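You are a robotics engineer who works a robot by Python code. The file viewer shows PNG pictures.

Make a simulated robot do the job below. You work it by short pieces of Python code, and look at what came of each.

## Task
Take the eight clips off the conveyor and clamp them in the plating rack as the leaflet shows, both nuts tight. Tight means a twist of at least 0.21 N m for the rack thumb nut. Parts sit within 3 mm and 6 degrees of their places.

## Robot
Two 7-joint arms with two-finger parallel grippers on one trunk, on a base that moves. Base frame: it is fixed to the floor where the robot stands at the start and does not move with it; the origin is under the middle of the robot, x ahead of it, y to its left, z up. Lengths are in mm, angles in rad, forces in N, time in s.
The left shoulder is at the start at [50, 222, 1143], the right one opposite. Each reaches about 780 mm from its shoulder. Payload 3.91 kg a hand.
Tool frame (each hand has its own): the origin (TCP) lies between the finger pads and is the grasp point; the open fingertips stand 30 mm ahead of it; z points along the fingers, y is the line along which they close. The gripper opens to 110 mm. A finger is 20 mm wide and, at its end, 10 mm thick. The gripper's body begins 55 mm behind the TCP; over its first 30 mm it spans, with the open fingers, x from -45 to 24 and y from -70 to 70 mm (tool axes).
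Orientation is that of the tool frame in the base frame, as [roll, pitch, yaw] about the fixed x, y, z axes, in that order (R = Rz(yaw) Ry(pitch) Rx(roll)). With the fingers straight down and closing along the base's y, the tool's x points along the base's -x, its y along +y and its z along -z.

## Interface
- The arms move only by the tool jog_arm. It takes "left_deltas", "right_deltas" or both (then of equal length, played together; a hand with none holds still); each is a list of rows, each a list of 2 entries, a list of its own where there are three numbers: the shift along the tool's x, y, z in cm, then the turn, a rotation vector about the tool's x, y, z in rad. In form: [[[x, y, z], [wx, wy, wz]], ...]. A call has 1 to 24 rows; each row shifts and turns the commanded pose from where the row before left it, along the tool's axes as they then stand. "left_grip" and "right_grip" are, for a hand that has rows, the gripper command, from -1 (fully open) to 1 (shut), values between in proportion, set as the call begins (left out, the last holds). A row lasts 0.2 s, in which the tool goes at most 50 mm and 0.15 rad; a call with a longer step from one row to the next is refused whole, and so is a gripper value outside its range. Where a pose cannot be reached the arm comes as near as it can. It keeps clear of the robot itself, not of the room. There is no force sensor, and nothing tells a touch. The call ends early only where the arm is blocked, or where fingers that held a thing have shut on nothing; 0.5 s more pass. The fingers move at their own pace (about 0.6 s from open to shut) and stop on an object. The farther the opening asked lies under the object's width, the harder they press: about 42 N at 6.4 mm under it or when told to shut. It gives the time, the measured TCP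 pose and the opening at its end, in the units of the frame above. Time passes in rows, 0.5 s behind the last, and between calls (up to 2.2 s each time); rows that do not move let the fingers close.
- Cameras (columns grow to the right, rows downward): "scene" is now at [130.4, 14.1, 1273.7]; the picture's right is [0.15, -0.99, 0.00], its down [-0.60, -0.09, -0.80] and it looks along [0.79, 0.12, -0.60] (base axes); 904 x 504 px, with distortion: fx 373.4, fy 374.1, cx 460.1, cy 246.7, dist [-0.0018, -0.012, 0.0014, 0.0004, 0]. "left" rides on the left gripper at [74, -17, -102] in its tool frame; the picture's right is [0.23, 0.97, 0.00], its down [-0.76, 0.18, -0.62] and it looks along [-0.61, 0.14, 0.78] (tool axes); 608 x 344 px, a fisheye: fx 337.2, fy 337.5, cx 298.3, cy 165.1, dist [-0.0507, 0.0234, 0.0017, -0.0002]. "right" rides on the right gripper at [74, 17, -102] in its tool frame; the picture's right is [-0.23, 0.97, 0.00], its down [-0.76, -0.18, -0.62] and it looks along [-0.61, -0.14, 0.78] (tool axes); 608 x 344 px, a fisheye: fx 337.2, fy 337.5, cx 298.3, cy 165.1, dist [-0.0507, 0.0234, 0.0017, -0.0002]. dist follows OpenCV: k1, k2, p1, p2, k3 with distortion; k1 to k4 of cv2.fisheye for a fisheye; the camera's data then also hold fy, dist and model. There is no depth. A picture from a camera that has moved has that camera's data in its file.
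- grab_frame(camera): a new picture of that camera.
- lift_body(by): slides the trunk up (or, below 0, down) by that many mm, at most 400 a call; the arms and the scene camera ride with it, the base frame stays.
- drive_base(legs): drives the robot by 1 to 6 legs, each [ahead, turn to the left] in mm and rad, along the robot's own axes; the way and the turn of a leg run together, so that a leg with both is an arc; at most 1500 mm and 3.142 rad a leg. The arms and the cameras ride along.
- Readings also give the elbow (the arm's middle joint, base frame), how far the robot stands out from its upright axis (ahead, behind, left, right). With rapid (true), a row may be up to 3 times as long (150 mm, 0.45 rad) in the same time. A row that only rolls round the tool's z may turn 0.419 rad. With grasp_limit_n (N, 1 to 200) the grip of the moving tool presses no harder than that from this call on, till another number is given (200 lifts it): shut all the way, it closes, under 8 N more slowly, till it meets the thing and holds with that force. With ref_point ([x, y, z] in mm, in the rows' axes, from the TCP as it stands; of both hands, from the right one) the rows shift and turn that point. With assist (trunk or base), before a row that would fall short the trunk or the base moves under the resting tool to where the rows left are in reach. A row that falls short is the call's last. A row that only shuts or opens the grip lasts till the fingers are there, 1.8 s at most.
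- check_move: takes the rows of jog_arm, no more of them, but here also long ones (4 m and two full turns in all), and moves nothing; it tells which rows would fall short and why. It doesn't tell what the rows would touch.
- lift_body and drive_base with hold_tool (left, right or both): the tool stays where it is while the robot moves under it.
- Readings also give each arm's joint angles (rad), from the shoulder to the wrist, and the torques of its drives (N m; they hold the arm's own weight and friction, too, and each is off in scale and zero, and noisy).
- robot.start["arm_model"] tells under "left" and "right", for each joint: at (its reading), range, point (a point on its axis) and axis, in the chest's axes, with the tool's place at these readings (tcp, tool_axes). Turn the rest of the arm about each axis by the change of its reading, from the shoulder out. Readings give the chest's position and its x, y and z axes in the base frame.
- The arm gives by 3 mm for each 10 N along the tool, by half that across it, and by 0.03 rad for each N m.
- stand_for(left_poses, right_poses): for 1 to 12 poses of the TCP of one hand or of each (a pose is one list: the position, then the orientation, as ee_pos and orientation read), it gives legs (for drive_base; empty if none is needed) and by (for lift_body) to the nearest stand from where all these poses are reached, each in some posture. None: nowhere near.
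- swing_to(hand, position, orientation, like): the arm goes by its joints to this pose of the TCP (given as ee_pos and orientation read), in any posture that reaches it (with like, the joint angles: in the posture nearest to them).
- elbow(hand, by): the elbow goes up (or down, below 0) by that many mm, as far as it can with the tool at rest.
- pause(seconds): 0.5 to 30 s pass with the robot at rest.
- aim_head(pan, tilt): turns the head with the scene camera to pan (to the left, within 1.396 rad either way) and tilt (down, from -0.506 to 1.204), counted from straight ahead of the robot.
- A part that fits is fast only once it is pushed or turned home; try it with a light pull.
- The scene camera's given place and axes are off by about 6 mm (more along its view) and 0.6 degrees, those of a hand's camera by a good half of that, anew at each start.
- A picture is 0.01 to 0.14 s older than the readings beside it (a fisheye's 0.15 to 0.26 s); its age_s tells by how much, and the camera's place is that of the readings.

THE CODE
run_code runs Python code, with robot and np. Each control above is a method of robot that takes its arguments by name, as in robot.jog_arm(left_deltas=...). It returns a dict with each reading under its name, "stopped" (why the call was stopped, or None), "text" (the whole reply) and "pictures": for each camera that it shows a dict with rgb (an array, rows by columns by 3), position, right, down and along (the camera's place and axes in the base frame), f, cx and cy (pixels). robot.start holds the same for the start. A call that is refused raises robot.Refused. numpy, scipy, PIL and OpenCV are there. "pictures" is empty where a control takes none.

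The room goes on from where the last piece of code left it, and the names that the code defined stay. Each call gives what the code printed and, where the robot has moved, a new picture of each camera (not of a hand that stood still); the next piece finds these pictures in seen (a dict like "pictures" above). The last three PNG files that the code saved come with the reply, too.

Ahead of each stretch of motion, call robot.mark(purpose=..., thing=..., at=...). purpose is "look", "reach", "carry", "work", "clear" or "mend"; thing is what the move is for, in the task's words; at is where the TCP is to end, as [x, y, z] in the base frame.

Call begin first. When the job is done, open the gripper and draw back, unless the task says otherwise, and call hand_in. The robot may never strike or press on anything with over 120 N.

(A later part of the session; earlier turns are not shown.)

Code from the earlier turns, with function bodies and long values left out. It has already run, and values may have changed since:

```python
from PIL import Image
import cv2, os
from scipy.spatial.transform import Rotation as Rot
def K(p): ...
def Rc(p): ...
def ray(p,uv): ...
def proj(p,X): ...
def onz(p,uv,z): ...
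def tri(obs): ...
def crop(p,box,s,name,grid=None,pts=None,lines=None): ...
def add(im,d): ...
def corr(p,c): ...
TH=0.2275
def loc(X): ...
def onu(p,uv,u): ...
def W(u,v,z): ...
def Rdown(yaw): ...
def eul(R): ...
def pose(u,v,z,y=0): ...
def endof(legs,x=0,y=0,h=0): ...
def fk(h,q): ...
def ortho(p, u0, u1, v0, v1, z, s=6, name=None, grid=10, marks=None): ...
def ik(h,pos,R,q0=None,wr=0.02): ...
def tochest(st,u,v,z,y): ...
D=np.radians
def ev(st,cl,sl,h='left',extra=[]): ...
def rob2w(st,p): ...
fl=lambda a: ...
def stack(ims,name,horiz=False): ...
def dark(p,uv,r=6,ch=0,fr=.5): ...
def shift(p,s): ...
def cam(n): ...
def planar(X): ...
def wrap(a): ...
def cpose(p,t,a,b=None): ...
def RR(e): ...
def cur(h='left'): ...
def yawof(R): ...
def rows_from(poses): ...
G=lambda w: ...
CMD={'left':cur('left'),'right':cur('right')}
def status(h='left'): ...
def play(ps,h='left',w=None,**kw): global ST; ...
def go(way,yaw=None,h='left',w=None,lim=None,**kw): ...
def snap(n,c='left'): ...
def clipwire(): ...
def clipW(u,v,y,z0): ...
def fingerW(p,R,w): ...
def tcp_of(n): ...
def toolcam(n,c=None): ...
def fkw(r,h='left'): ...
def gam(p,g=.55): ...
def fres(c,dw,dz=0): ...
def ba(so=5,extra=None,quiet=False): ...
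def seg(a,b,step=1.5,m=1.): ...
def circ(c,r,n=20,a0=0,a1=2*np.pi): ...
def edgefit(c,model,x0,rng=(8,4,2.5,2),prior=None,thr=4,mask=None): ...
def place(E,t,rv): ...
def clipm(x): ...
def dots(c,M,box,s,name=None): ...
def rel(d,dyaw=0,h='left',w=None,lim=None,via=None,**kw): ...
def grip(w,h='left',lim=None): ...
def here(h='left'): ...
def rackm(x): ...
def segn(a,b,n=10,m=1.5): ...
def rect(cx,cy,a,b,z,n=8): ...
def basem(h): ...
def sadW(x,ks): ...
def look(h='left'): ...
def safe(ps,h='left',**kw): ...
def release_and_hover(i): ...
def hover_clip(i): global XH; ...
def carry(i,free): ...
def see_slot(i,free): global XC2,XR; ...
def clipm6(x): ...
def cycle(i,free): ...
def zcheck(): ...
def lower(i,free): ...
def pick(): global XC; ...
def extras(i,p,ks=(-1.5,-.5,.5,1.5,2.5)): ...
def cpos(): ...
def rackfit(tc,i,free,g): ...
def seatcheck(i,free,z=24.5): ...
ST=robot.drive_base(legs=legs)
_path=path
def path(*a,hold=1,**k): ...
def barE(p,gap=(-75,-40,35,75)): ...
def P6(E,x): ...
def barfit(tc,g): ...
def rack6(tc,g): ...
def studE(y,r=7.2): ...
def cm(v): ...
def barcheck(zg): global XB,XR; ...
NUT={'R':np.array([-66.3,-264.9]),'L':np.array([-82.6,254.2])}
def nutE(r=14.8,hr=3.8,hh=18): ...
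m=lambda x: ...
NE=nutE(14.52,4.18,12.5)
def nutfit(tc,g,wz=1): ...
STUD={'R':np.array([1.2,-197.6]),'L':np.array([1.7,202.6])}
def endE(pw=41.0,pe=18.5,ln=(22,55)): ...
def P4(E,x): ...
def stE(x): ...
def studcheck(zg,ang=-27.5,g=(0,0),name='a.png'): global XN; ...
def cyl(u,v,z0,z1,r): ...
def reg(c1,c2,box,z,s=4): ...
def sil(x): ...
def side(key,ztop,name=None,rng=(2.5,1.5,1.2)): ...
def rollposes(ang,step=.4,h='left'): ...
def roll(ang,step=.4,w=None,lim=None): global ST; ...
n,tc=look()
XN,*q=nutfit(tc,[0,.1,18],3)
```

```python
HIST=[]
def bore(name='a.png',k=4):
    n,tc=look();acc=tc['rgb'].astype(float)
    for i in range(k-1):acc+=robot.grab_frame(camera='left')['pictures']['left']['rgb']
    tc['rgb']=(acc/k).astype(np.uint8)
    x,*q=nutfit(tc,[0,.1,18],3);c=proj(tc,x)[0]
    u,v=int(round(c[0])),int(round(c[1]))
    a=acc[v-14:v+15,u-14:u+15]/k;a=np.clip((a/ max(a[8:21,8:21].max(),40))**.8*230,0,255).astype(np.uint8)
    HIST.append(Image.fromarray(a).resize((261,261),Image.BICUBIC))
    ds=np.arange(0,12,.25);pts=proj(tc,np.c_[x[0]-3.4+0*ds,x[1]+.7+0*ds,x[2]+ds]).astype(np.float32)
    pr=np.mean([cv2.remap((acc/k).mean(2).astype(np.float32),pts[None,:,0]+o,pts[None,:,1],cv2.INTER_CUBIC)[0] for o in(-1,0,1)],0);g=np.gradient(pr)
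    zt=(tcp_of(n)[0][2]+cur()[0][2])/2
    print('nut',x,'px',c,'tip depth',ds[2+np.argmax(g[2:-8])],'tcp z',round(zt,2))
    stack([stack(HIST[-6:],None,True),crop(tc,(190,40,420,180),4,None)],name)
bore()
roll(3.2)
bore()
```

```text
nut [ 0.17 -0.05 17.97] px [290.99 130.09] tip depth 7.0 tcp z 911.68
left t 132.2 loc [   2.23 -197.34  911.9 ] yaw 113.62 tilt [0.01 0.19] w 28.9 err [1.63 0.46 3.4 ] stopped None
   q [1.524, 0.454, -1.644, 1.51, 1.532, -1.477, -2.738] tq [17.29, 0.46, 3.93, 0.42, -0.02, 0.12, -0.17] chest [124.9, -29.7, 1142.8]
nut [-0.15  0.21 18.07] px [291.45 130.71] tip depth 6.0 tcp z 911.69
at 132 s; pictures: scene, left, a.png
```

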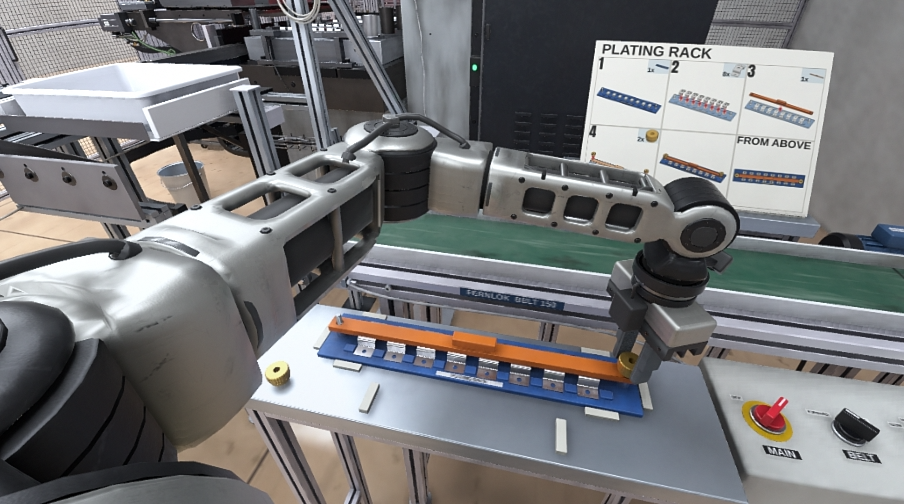

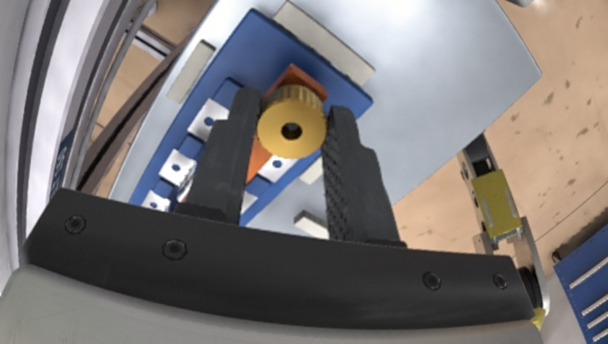

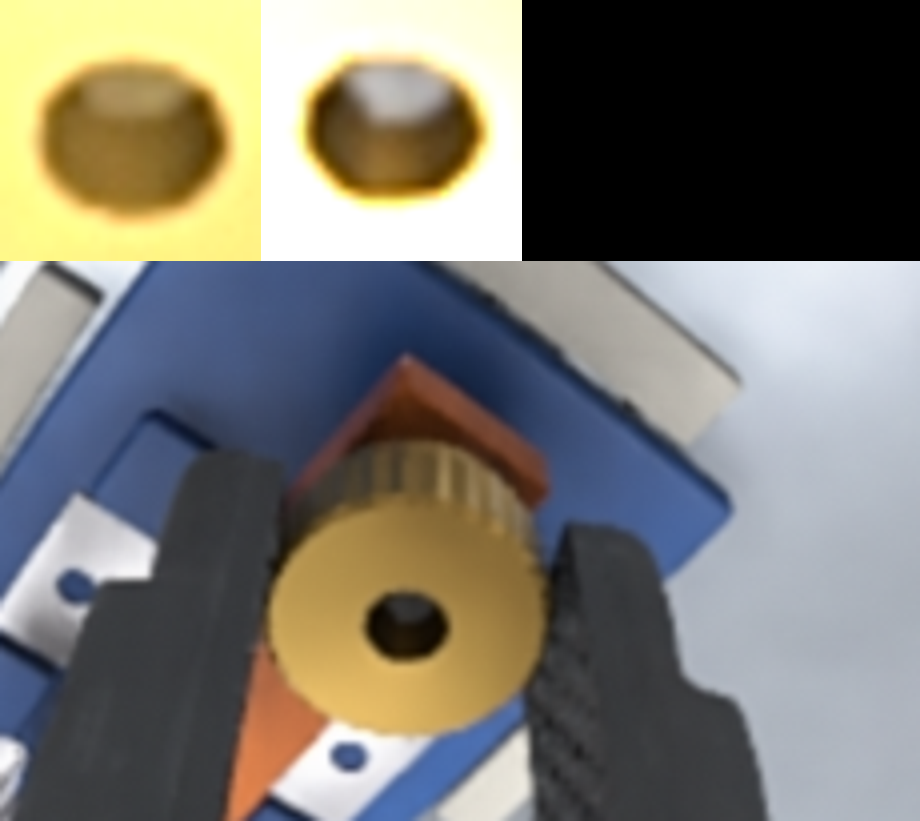

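```python
def roll(ang,step=.41,w=None,lim=None):
    global ST
    ps=rollposes(ang,step);rows=[[[0,0,0],[0,0,r[1][2]]] for r in rows_from(ps)]
    kw={}
    if w is not None:kw['left_grip']=G(w);rows=[[[0,0,0],[0,0,0]]]*2+rows
    if lim is not None:kw['grasp_limit_n']=lim
    assert len(rows)<=24
    ST=robot.jog_arm(left_deltas=rows,**kw)
    if ST['stopped']:print(ST['text']);raise RuntimeError('stopped')
    CMD['left']=ps[-1];status()
robot.mark(purpose='work',thing='rack thumb nut',at=fl(CMD['left'][0]))
roll(-5.5,w=38);bore()
roll(5.5,w=0,lim=15);bore()
```

```text
left t 136.2 loc [   1.05 -196.65  908.8 ] yaw 68.76 tilt [-0.19  0.07] w 38.1 err [0.46 1.14 0.3 ] stopped None
   q [1.463, 0.456, -1.564, 1.508, 1.48, -1.524, 2.754] tq [19.52, 0.29, 4.85, 0.59, -0.1, 0.08, -0.04] chest [125.1, -29.7, 1142.7]
nut [ 0.35  0.23 15.37] px [291.68 133.32] tip depth 6.25 tcp z 909.12
left t 141.2 loc [   2.   -196.56  908.  ] yaw 113.51 tilt [ 0.05 -0.04] w 29.4 err [ 1.4   1.23 -0.5 ] stopped None
   q [1.532, 0.454, -1.663, 1.511, 1.543, -1.463, -2.742] tq [23.92, 0.47, 5.66, 0.68, 0.09, -0.06, -0.01] chest [125.0, -29.7, 1142.4]
nut [-0.53  0.25 16.5 ] px [291.29 133.56] tip depth 4.75 tcp z 907.98
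at 141 s; pictures: scene, left, a.png
```

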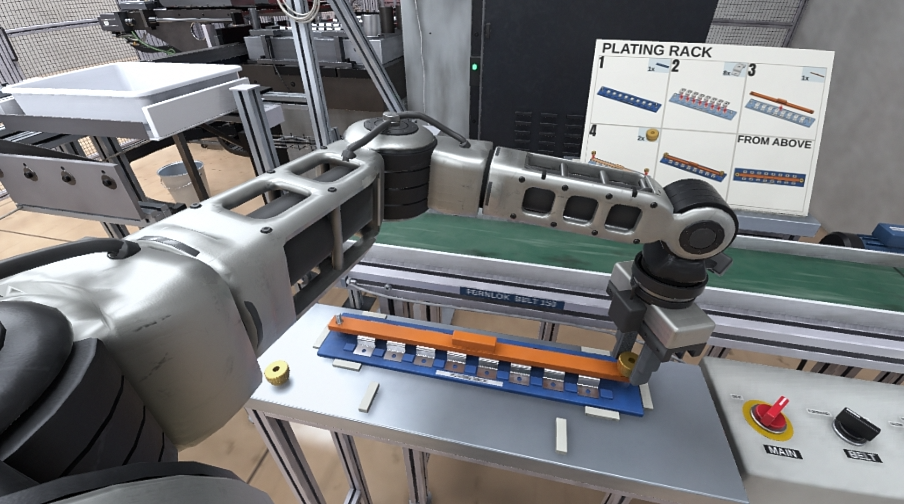

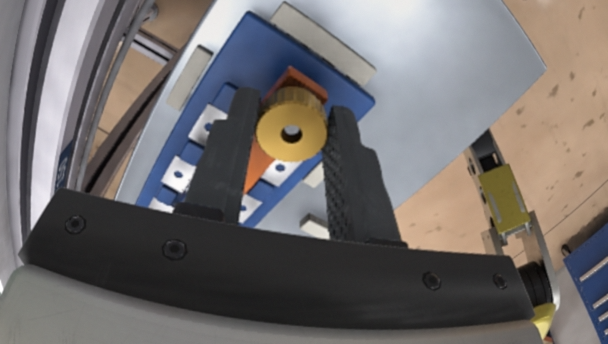

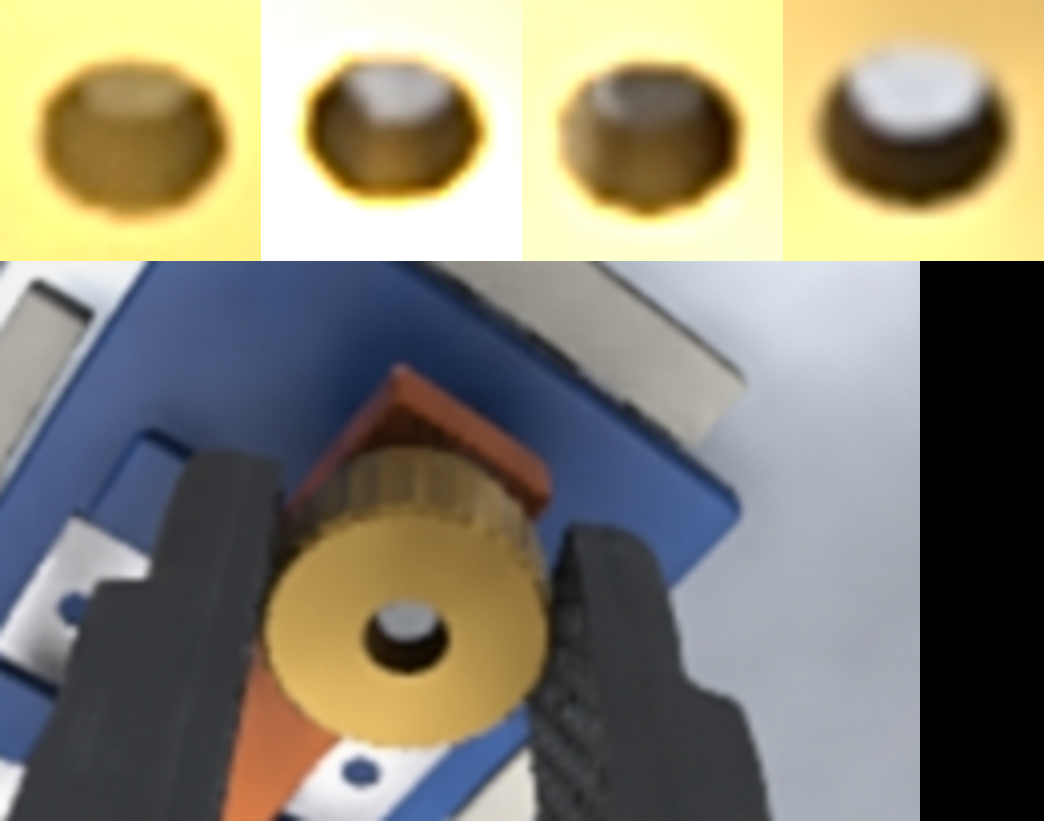

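```python
roll(-5.5,w=38)
roll(5.5,w=0,lim=15);bore()
```

```text
left t 145.9 loc [   1.65 -196.28  908.6 ] yaw 68.76 tilt [-0.15 -0.13] w 38.3 err [1.06 1.52 0.1 ] stopped None
   q [1.464, 0.456, -1.569, 1.511, 1.482, -1.52, 2.758] tq [19.63, -0.2, 4.38, 0.6, -0.04, 0.21, -0.13] chest [124.2, -30.3, 1143.7]
left t 150.6 loc [   1.31 -197.74  906.6 ] yaw 113.51 tilt [ 0.18 -0.05] w 28.9 err [ 0.72  0.06 -1.9 ] stopped None
   q [1.522, 0.454, -1.651, 1.515, 1.527, -1.466, -2.738] tq [21.24, 0.02, 5.41, 2.16, 0.51, -0.25, -0.14] chest [124.4, -30.4, 1142.9]
nut [ 0.42 -0.12 15.24] px [290.86 133.19] tip depth 3.25 tcp z 907.22
at 151 s; pictures: scene, a.png
```

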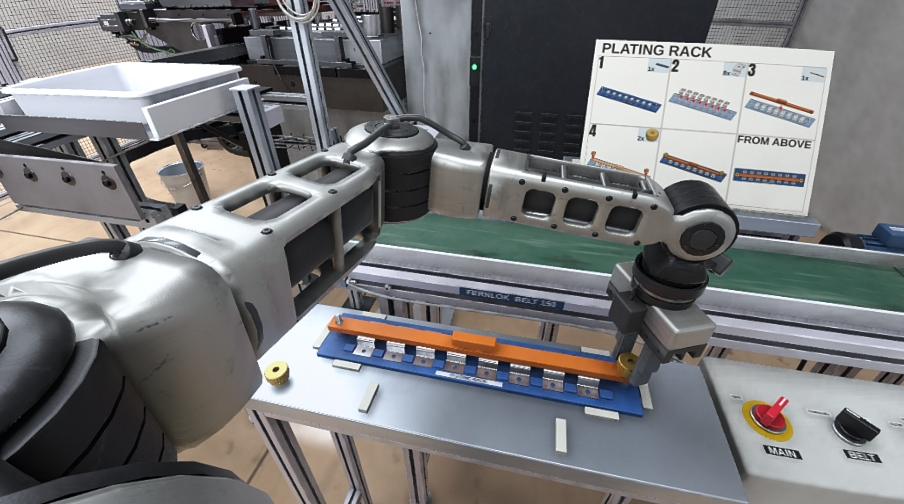

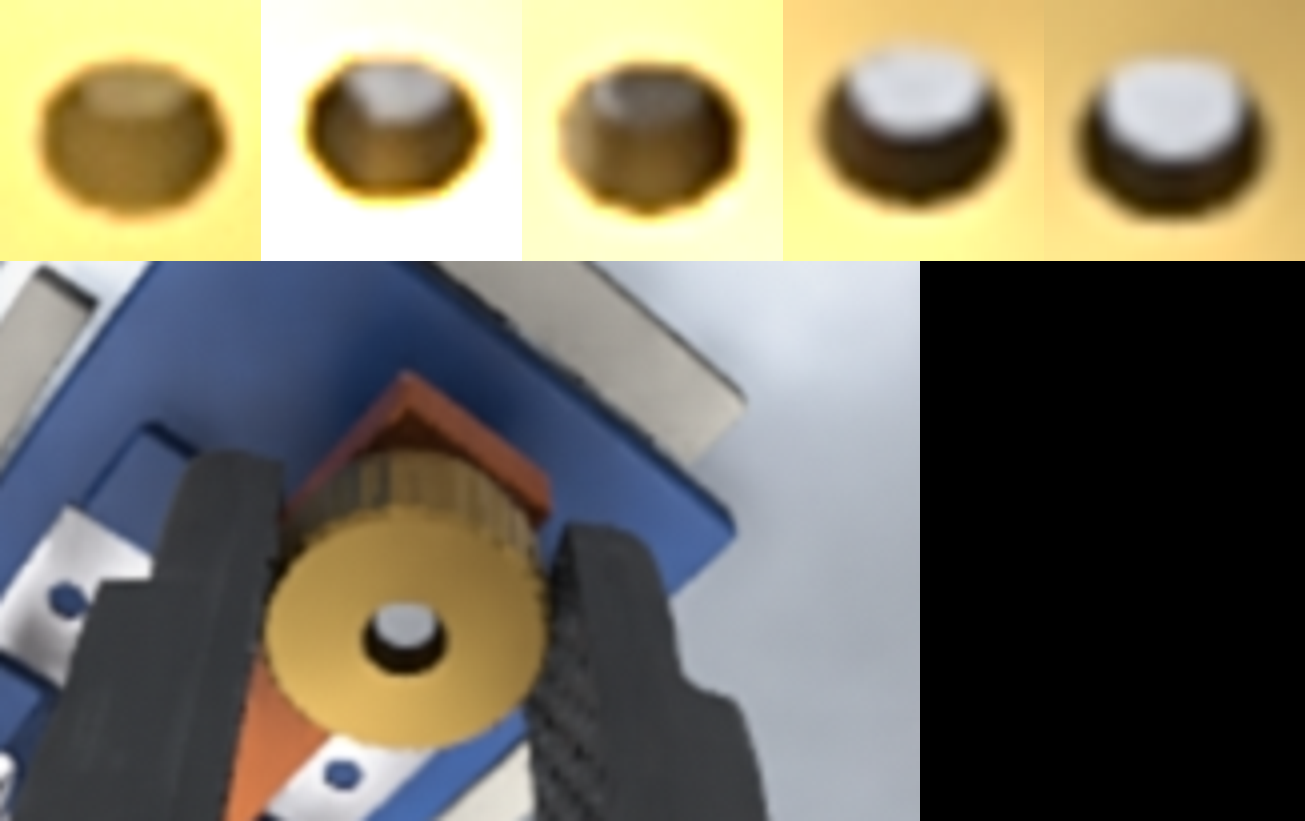

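```python
roll(-5.5,w=38)
roll(.9,w=0,lim=15)
tq=lambda:ST['left_joint torques'][6]
while tq()>-.28 and ST['left_joint angles'][6]>-2.1: roll(.75)
bore()
```

```text
left t 154.4 loc [   2.07 -196.68  908.  ] yaw 68.99 tilt [-0.18  0.25] w 37.9 err [ 1.48  1.11 -0.5 ] stopped None
   q [1.485, 0.452, -1.595, 1.504, 1.503, -1.508, 2.758] tq [19.41, -0.55, 4.71, 0.7, -0.01, 0.09, -0.13] chest [124.9, -31.1, 1142.5]
left t 156.7 loc [   1.58 -196.57  907.7 ] yaw 16.96 tilt [-0.01  0.21] w 29.5 err [ 0.99  1.23 -0.8 ] stopped None
   q [1.489, 0.452, -1.604, 1.508, 1.501, -1.504, 1.857] tq [19.98, 0.17, 4.84, 0.87, 0.01, 0.15, -0.16] chest [124.9, -31.1, 1143.0]
left t 158.0 loc [   1.73 -196.4   907.6 ] yaw -25.62 tilt [-0.12  0.28] w 29.5 err [ 1.13  1.4  -0.9 ] stopped None
   q [1.492, 0.452, -1.606, 1.506, 1.508, -1.501, 1.11] tq [22.19, 0.0, 5.11, 0.6, 0.03, 0.08, 0.0] chest [124.5, -29.1, 1143.2]
left t 159.1 loc [   1.87 -196.23  907.6 ] yaw -68.99 tilt [-0.09  0.15] w 29.5 err [ 1.27  1.57 -0.9 ] stopped None
   q [1.494, 0.454, -1.611, 1.511, 1.508, -1.497, 0.354] tq [23.75, -0.41, 5.96, 0.39, -0.12, 0.1, -0.17] chest [124.7, -29.1, 1143.2]
left t 160.1 loc [   1.97 -196.25  907.5 ] yaw -111.62 tilt [-0.03  0.32] w 29.5 err [ 1.37  1.55 -1.  ] stopped None
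   q [1.503, 0.454, -1.621, 1.51, 1.515, -1.492, -0.387] tq [23.47, -0.28, 6.18, 1.36, -0.11, 0.09, -0.16] chest [124.8, -30.1, 1141.2]
left t 161.3 loc [   2.02 -196.47  907.5 ] yaw -154.88 tilt [0.14 0.1 ] w 29.5 err [ 1.42  1.33 -1.  ] stopped None
   q [1.518, 0.452, -1.644, 1.511, 1.527, -1.477, -1.141] tq [23.76, -1.51, 6.5, 1.59, 0.13, 0.65, -0.13] chest [124.9, -29.9, 1141.4]
left t 162.2 loc [   2.19 -196.61  907.5 ] yaw 162.38 tilt [-0.41  0.41] w 29.5 err [ 1.6   1.19 -1.  ] stopped None
   q [1.524, 0.449, -1.649, 1.501, 1.539, -1.477, -1.892] tq [24.04, -0.91, 6.29, 0.38, -0.37, 0.44, -0.13] chest [124.7, -29.9, 1141.1]
left t 163.1 loc [   2.07 -196.68  907.6 ] yaw 119.24 tilt [-0.17  0.37] w 29.5 err [ 1.48  1.11 -0.9 ] stopped None
   q [1.52, 0.45, -1.649, 1.504, 1.536, -1.473, -2.644] tq [23.59, 0.34, 6.19, 0.41, -0.17, 0.12, -0.14] chest [124.6, -30.6, 1144.0]
nut [-0.14  0.22 18.  ] px [291.46 130.79] tip depth 2.25 tcp z 908.34
at 163 s; pictures: scene, left, a.png
```

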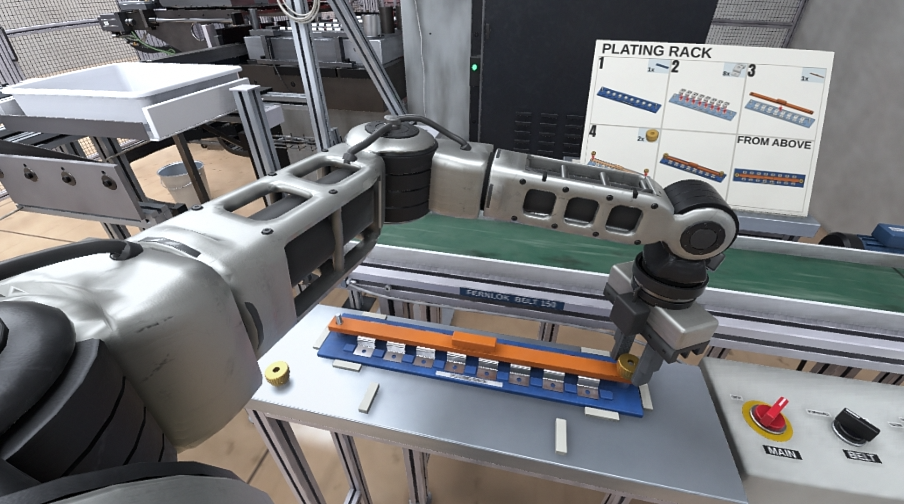

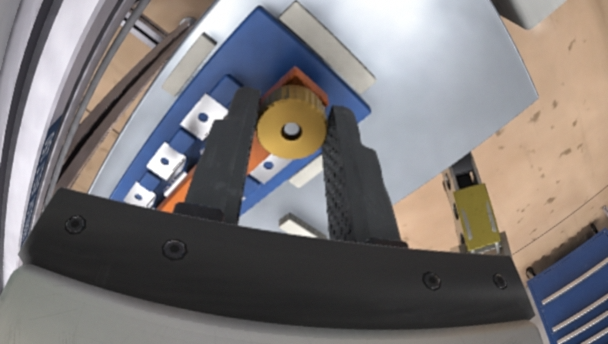

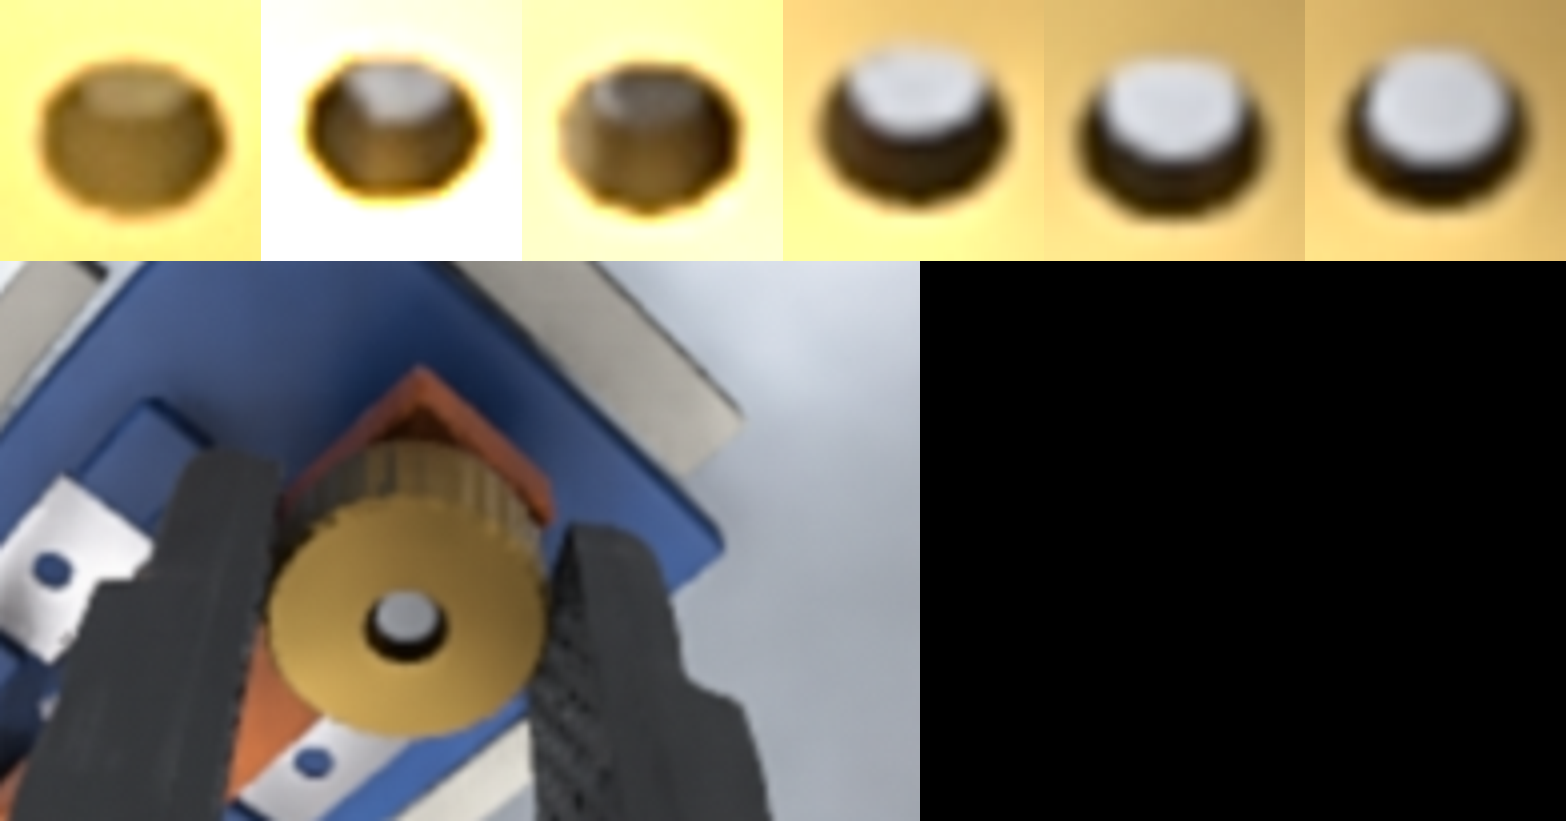

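```python
def roll(ang,step=.41,w=None,lim=None,dz=0):
    global ST
    ps=rollposes(ang,step);rows=[[[0,0,0],[0,0,r[1][2]]] for r in rows_from(ps)]
    kw={}
    if w is not None:kw['left_grip']=G(w);rows=[[[0,0,0],[0,0,0]],[[0,0,dz/10],[0,0,0]]]+rows
    if lim is not None:kw['grasp_limit_n']=lim
    assert len(rows)<=24
    ST=robot.jog_arm(left_deltas=rows,**kw)
    if ST['stopped']:print(ST['text']);raise RuntimeError('stopped')
    p,R=ps[-1];CMD['left']=(p+R[:,2]*dz,R);status();print('   yaw lag',round(np.degrees((yawof(cur()[1])-yawof(R)+np.pi)%(2*np.pi)-np.pi),2))
roll(-5.4,w=38,dz=1.2)
roll(1.8,w=0,lim=15)
while tq()>-.26 and ST['left_joint angles'][6]>-1.6: roll(1.2)
bore()
```

```text
left t 168.1 loc [   0.98 -196.53  908.4 ] yaw 68.65 tilt [-0.15  0.18] w 38.3 err [0.38 1.26 1.1 ] stopped None
   q [1.47, 0.454, -1.58, 1.51, 1.485, -1.513, 2.759] tq [19.6, 0.02, 4.35, 0.73, -0.07, 0.21, -0.07] chest [125.8, -29.7, 1144.6]
   yaw lag -0.08
left t 170.8 loc [   1.53 -196.35  907.9 ] yaw -34.5 tilt [0.13 0.09] w 29.6 err [0.94 1.44 0.6 ] stopped None
   q [1.494, 0.456, -1.611, 1.515, 1.503, -1.494, 0.962] tq [19.55, 0.23, 4.85, 1.17, 0.04, 0.17, -0.15] chest [122.8, -29.9, 1143.8]
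   yaw lag -0.09
left t 172.1 loc [   1.85 -196.32  907.5 ] yaw -103.25 tilt [-0.01  0.36] w 29.6 err [1.25 1.47 0.2 ] stopped None
   q [1.52, 0.452, -1.649, 1.51, 1.529, -1.473, -0.241] tq [19.76, 0.25, 4.89, 0.95, -0.07, 0.22, -0.14] chest [122.9, -29.9, 1143.8]
   yaw lag -0.09
left t 173.3 loc [   2.89 -196.67  907.  ] yaw -171.78 tilt [-0.06  0.43] w 29.5 err [ 2.3   1.13 -0.3 ] stopped None
   q [1.522, 0.449, -1.653, 1.503, 1.534, -1.471, -1.44] tq [20.56, -1.45, 4.8, 0.8, -0.16, 0.47, -0.27] chest [122.6, -29.7, 1143.6]
   yaw lag 0.13
nut [ 0.33 -0.16 16.5 ] px [290.77 131.67] tip depth 2.0 tcp z 906.86
at 173 s; pictures: scene, left, a.png
```

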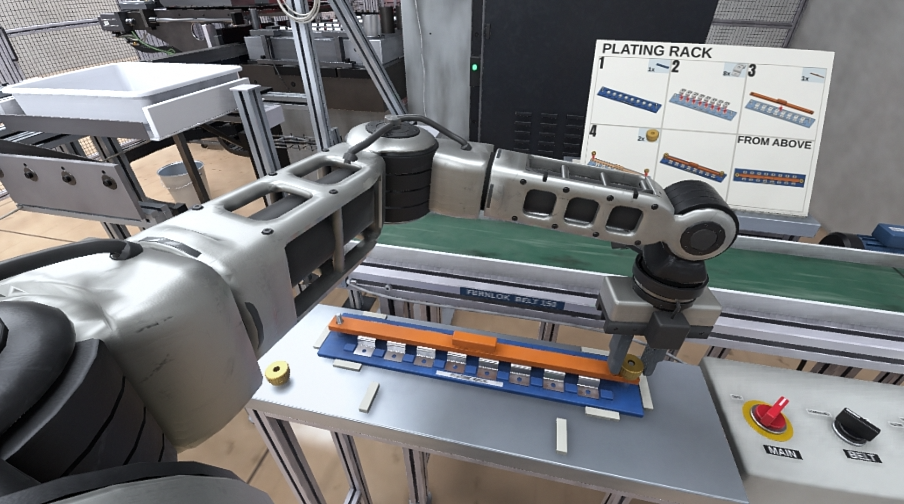

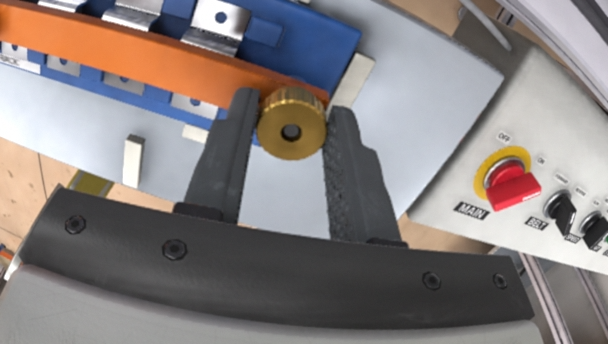

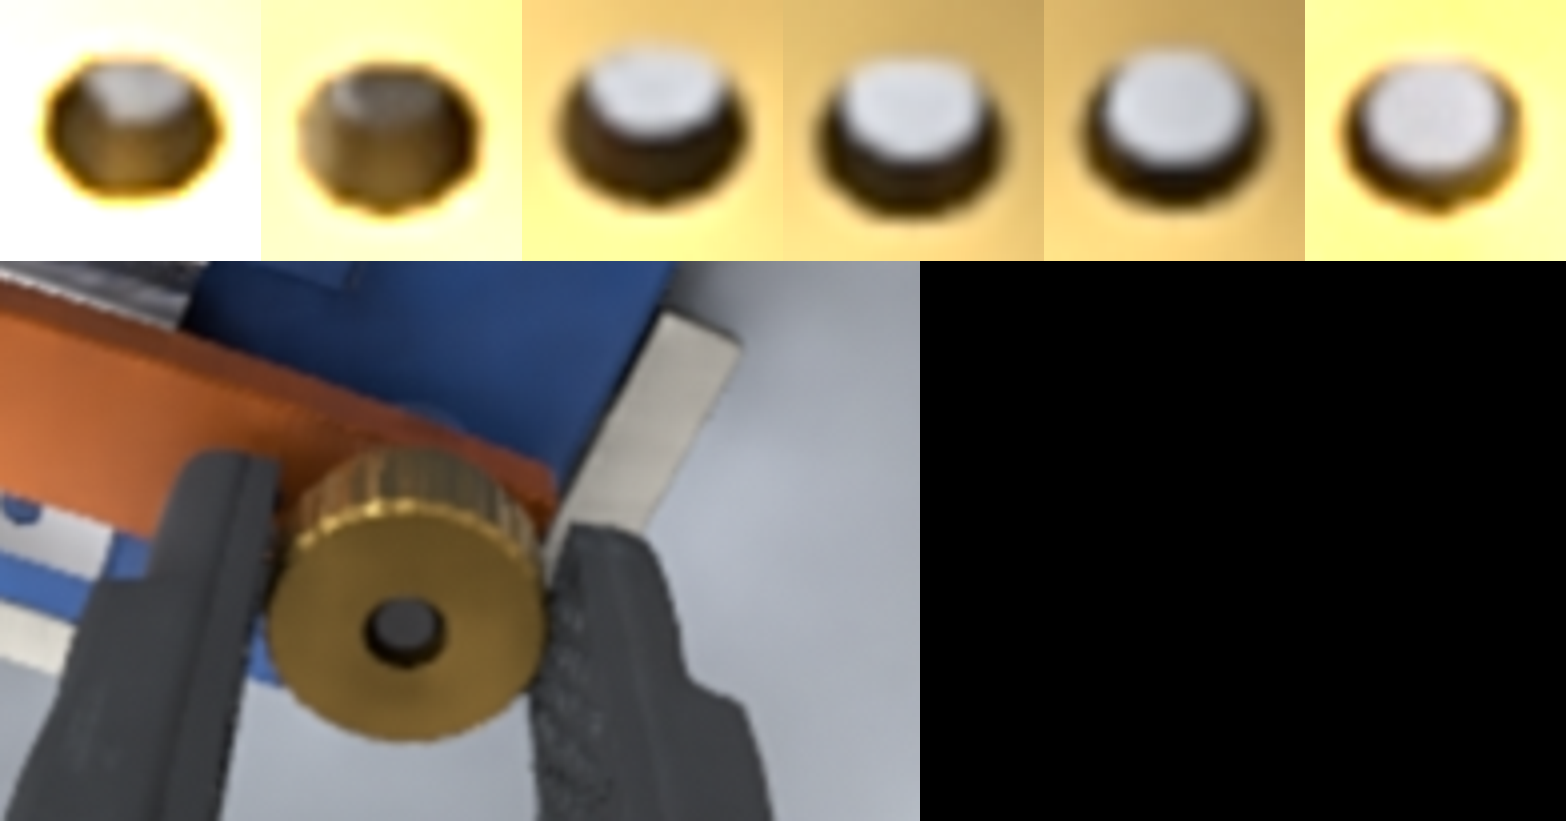

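```python
roll(.3,step=.15,w=0,lim=30)
bore()
```

```text
left t 174.9 loc [   2.56 -196.8   907.  ] yaw -188.57 tilt [0.22 0.29] w 28.4 err [ 1.96  1.   -0.3 ] stopped None
   q [1.517, 0.45, -1.646, 1.51, 1.525, -1.475, -1.73] tq [20.37, -1.58, 4.58, 1.8, 0.24, 0.02, -0.44] chest [123.0, -29.9, 1143.6]
   yaw lag 0.54
nut [ 0.54 -0.23 16.32] px [290.7  131.45] tip depth 2.0 tcp z 906.88
at 175 s; pictures: scene, left, a.png
```

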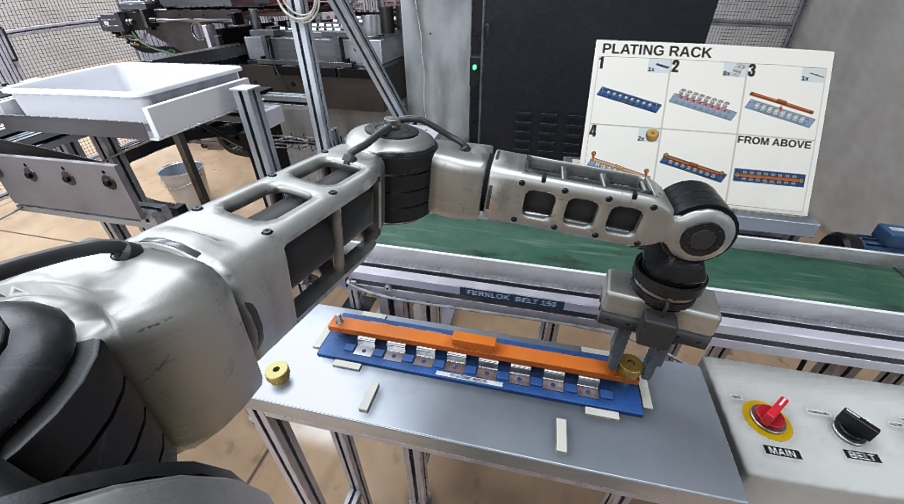

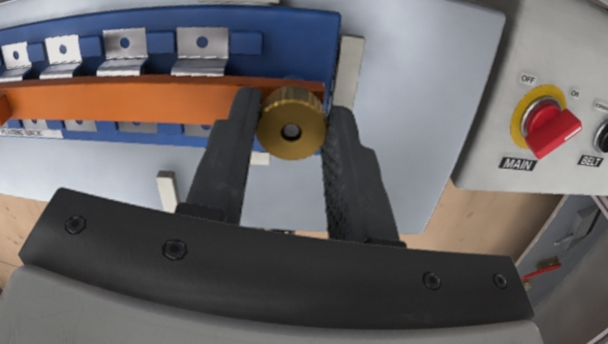

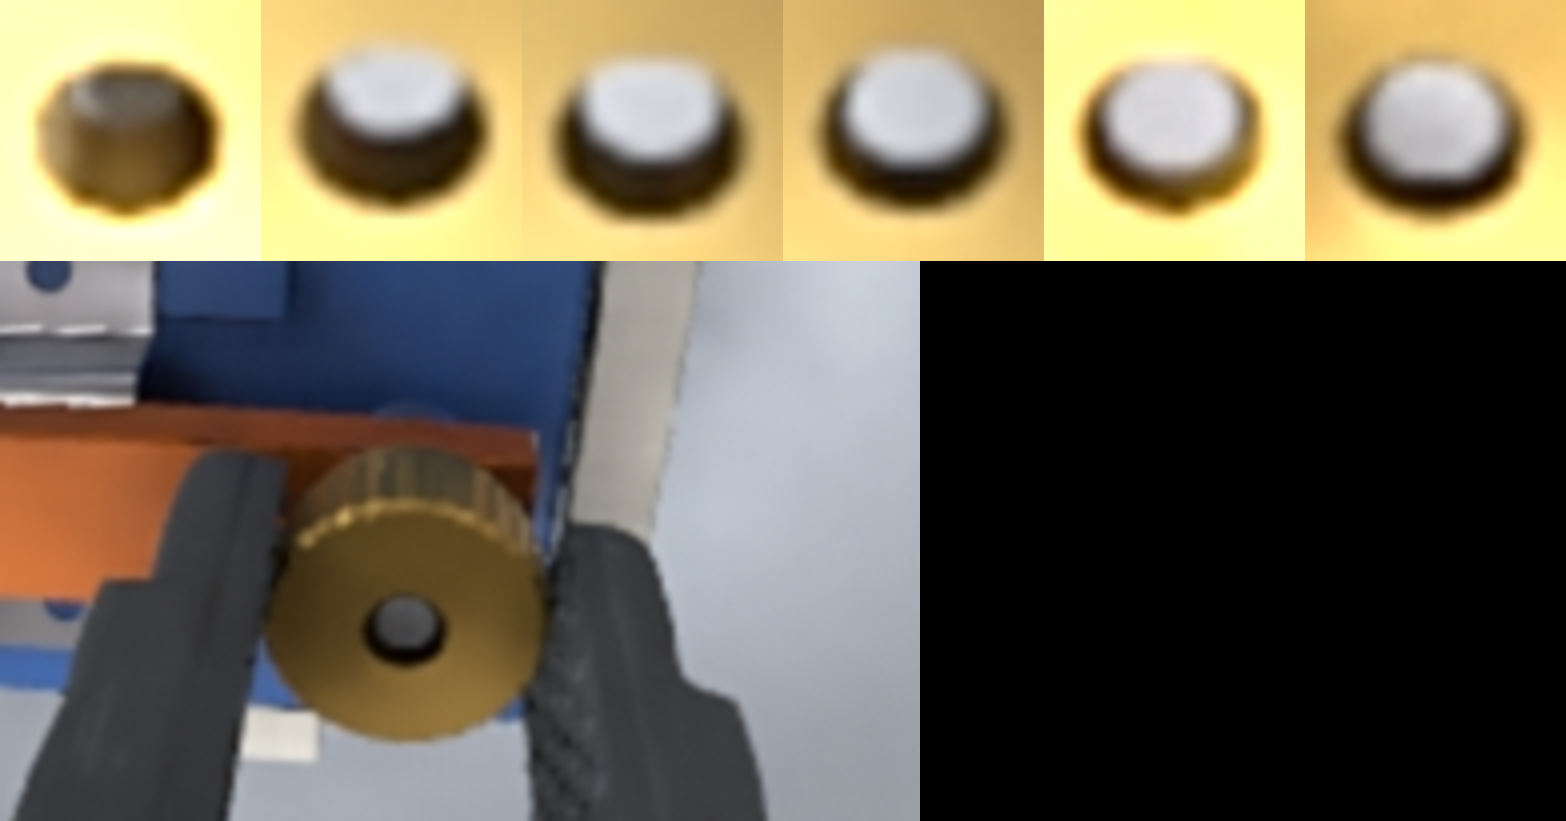

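```python
roll(.12,step=.12)
```

```text
left t 175.7 loc [   2.56 -196.8   907.  ] yaw 164.85 tilt [-0.11  0.24] w 28.8 err [ 1.96  1.   -0.3 ] stopped None
   q [1.513, 0.452, -1.641, 1.504, 1.529, -1.477, -1.85] tq [20.12, -0.06, 4.59, 1.94, -0.05, 0.26, -0.59] chest [122.7, -29.9, 1143.6]
   yaw lag 0.82
at 176 s; pictures: scene, left
```

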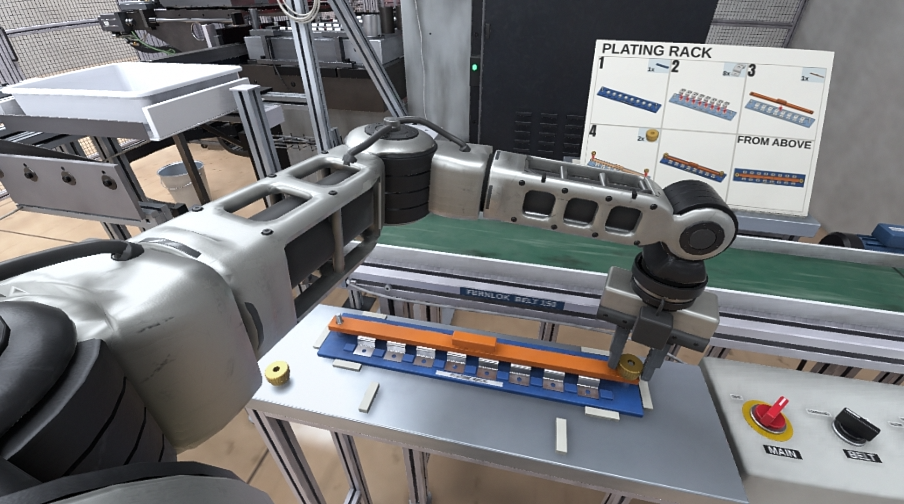

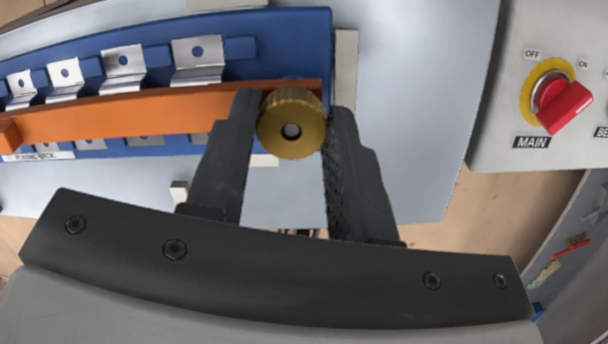

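```python
a=here();y0=yawof(CMD['left'][1]);y0=y0-2*np.pi if y0>0 else y0;y1=D(80);print(np.degrees(y0))
pp=_path(CMD['left'][0],np.eye(3),[W(a[0],a[1],965),W(*NUT['L'],950),W(*NUT['L'],905)],np.eye(3),blend=30,nmin=36)
nn_=len(pp)-1;w=np.ones(nn_);w[:1]=0;w[1]=w[-1]=.5;f=np.r_[0,np.cumsum(w)]/w.sum();print(nn_,np.diff(f).max()*(y1-y0))
ps=[CMD['left']]+[(p,Rdown(TH+y0+(y1-y0)*t)) for (p,_),t in zip(pp[1:],f[1:])];ps+=[ps[-1]]*2
print([round(p[2]) for p,_ in ps[:9]])
ck=robot.check_move(left_deltas=rows_from(ps[::2]))['text'];print(ck);assert 'every row' in ck
robot.mark(purpose='clear',thing='rack thumb nut',at=fl(W(a[0],a[1],960)))
grip(42)
robot.mark(purpose='reach',thing='second rack thumb nut',at=fl(W(*NUT['L'],875)))
play(ps)
n,tc=look();zn=(tcp_of(n)[0][2]+cur()[0][2])/2-858;g=onz(tc,[dark(tc,proj(tc,[0,0,zn])[0],14)],zn)[0]
XN,*q=nutfit(tc,g,10);print(XN,q,nutfit(tc,g,.01))
dots(tc,place(NE,XN,[0,0,0]),(215,40,385,160),6,'a.png')
s=snap('S10','scene');crop(s,(570,335,670,420),10,'b.png')
```

```text
-195.97692339913215
36 0.14166782273055994
[907, 908, 912, 917, 925, 935, 947, 959, 964]
every row is in reach
left t 176.3 loc [   2.34 -196.85  907.  ] yaw 164.33 tilt [-0.13  0.19] w 42.6 err [ 1.75  0.95 -0.3 ] stopped None
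   q [1.513, 0.452, -1.641, 1.506, 1.529, -1.475, -1.859] tq [20.14, -0.03, 4.55, 0.56, -0.02, 0.1, -0.14] chest [122.8, -29.9, 1143.6]
left t 184.5 loc [-83.09 255.27 904.5 ] yaw 80.39 tilt [0.05 0.17] w 42.6 err [-0.49  1.07 -0.5 ] stopped None
   q [1.63, 2.129, -1.803, 2.306, 1.422, -1.461, 2.091] tq [-1.32, -0.97, 3.81, 1.42, 0.03, 0.12, -0.13] chest [122.8, -29.9, 1144.1]
[ 0.15 -0.46 46.72] [75, 90, 0.27] (array([-0.55, -0.33, 48.02]), 79, 90, 0.26)
at 185 s; pictures: scene, left, a.png, b.png
```

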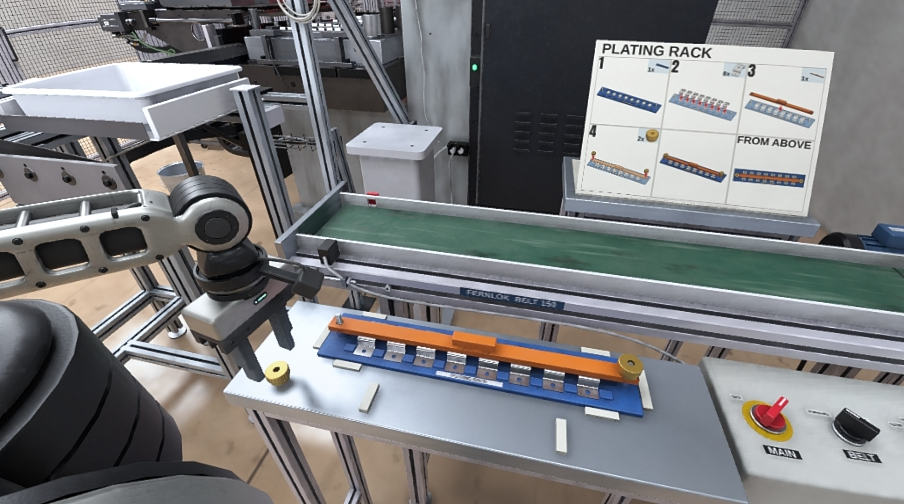

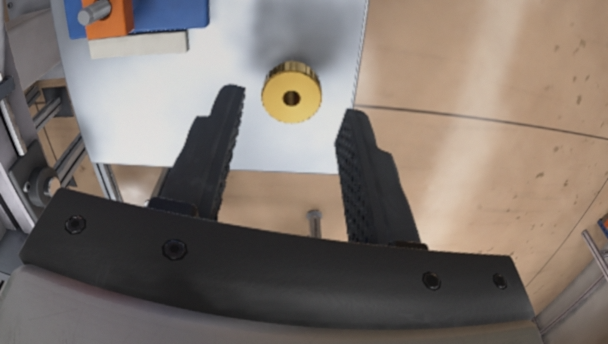

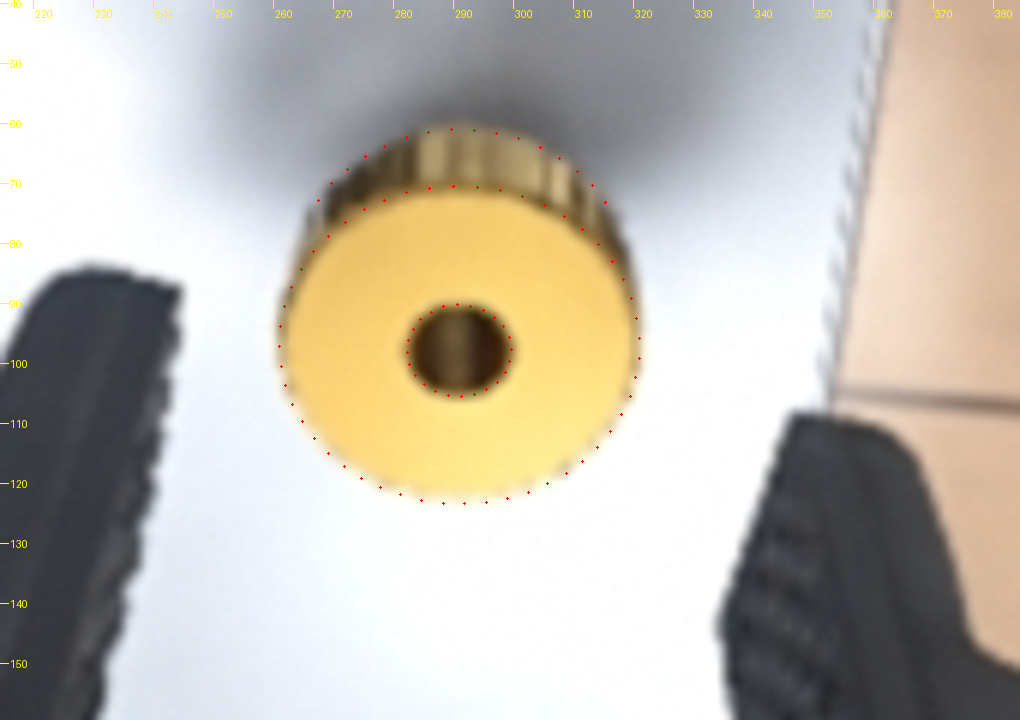

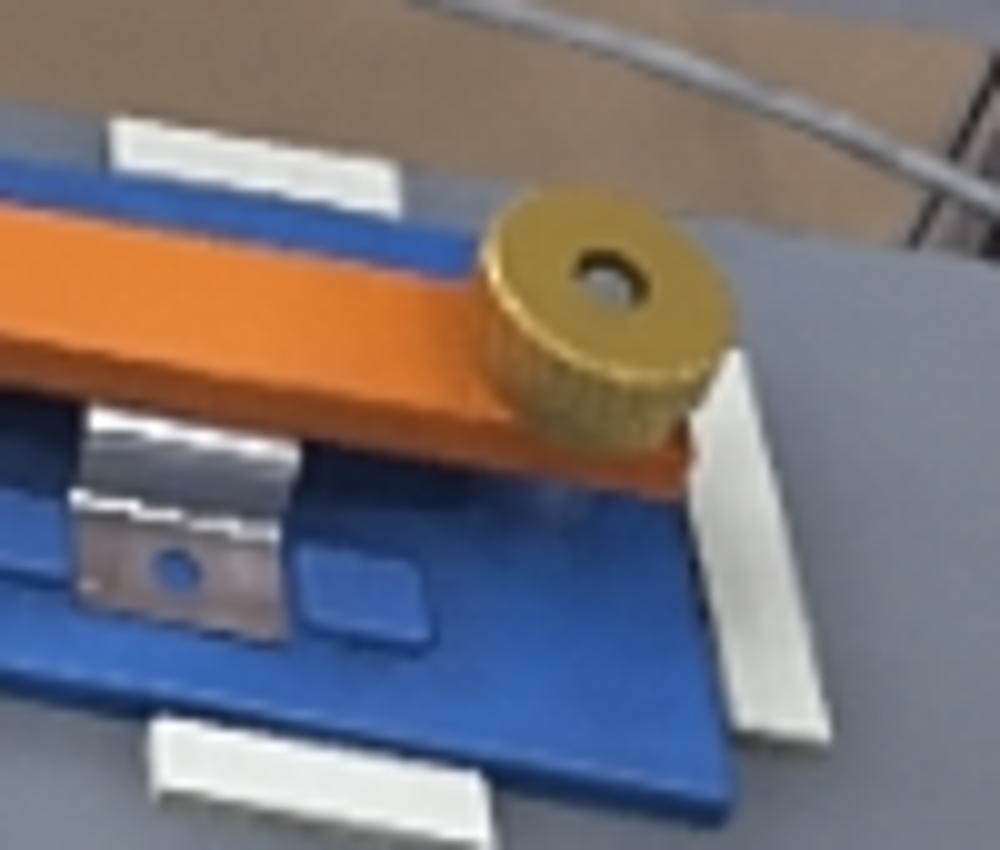

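```python
rel((-.1,-.4,29.5),0,vmax=14,hold=0)
grip(0,lim=25)
n,tc=look();XN,*q=nutfit(tc,[0,0,17.6],3);print(XN,q,loc(tcp_of(n)[0]))
assert 27<ST['left_width']<31
a=here();robot.mark(purpose='carry',thing='second rack thumb nut',at=fl(W(*STUD['L'],912)))
R1=Rdown(TH+D(108));t=loc(W(*STUD['L'],0)-R1@[XN[0],XN[1],0])[:2]
safe(path(*CMD['left'],[W(a[0],a[1],945),W(*t,945),W(*t,a[2]+52)],R1,blend=25,vmax=28,hold=2))
n,tc=look();XN,*q=nutfit(tc,XN,3);print(XN,q,loc(tcp_of(n)[0]))
dots(tc,place(NE,XN,[0,0,0]),(150,0,450,210),5,'a.png');side('L',909.5,'b.png')
```

```text
left t 185.5 loc [-82.28 254.77 874.5 ] yaw 80.22 tilt [-0.22  0.27] w 42.6 err [-0.09  0.55 -1.  ] stopped None
   q [1.597, 2.101, -1.906, 2.281, 1.353, -1.347, 2.105] tq [-0.61, 0.39, 3.75, 2.29, 0.01, 0.14, -0.06] chest [122.8, -29.9, 1144.1]
left t 186.6 loc [-82.57 254.84 874.6 ] yaw 80.22 tilt [-0.22  0.27] w 28.6 err [-0.38  0.61 -0.9 ] stopped None
   q [1.595, 2.101, -1.906, 2.281, 1.353, -1.347, 2.105] tq [-0.49, 0.0, 3.65, 1.99, 0.05, 0.15, -0.14] chest [122.7, -29.9, 1144.1]
[-1.61  0.25 18.71] [82, 90, 0.25] [-83.52 254.24 873.86]
left t 188.9 loc [  1.95 201.4  929.8 ] yaw 108.07 tilt [-0.02  0.36] w 28.6 err [-0.48  0.26  2.3 ] stopped None
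   q [1.595, 1.756, -1.681, 2.084, 1.524, -1.504, 2.717] tq [6.24, 0.24, 4.58, 1.09, 0.05, 0.06, -0.1] chest [124.5, -30.5, 1143.0]
[-1.61  0.26 18.85] [81, 90, 0.25] [  1.47 202.08 927.13]
side offset [ 1.33 15.52] [17, 20, 0.22] n [-0.59  0.81] off [ 0.12 -0.12]
at 189 s; pictures: scene, left, a.png, b.png
```

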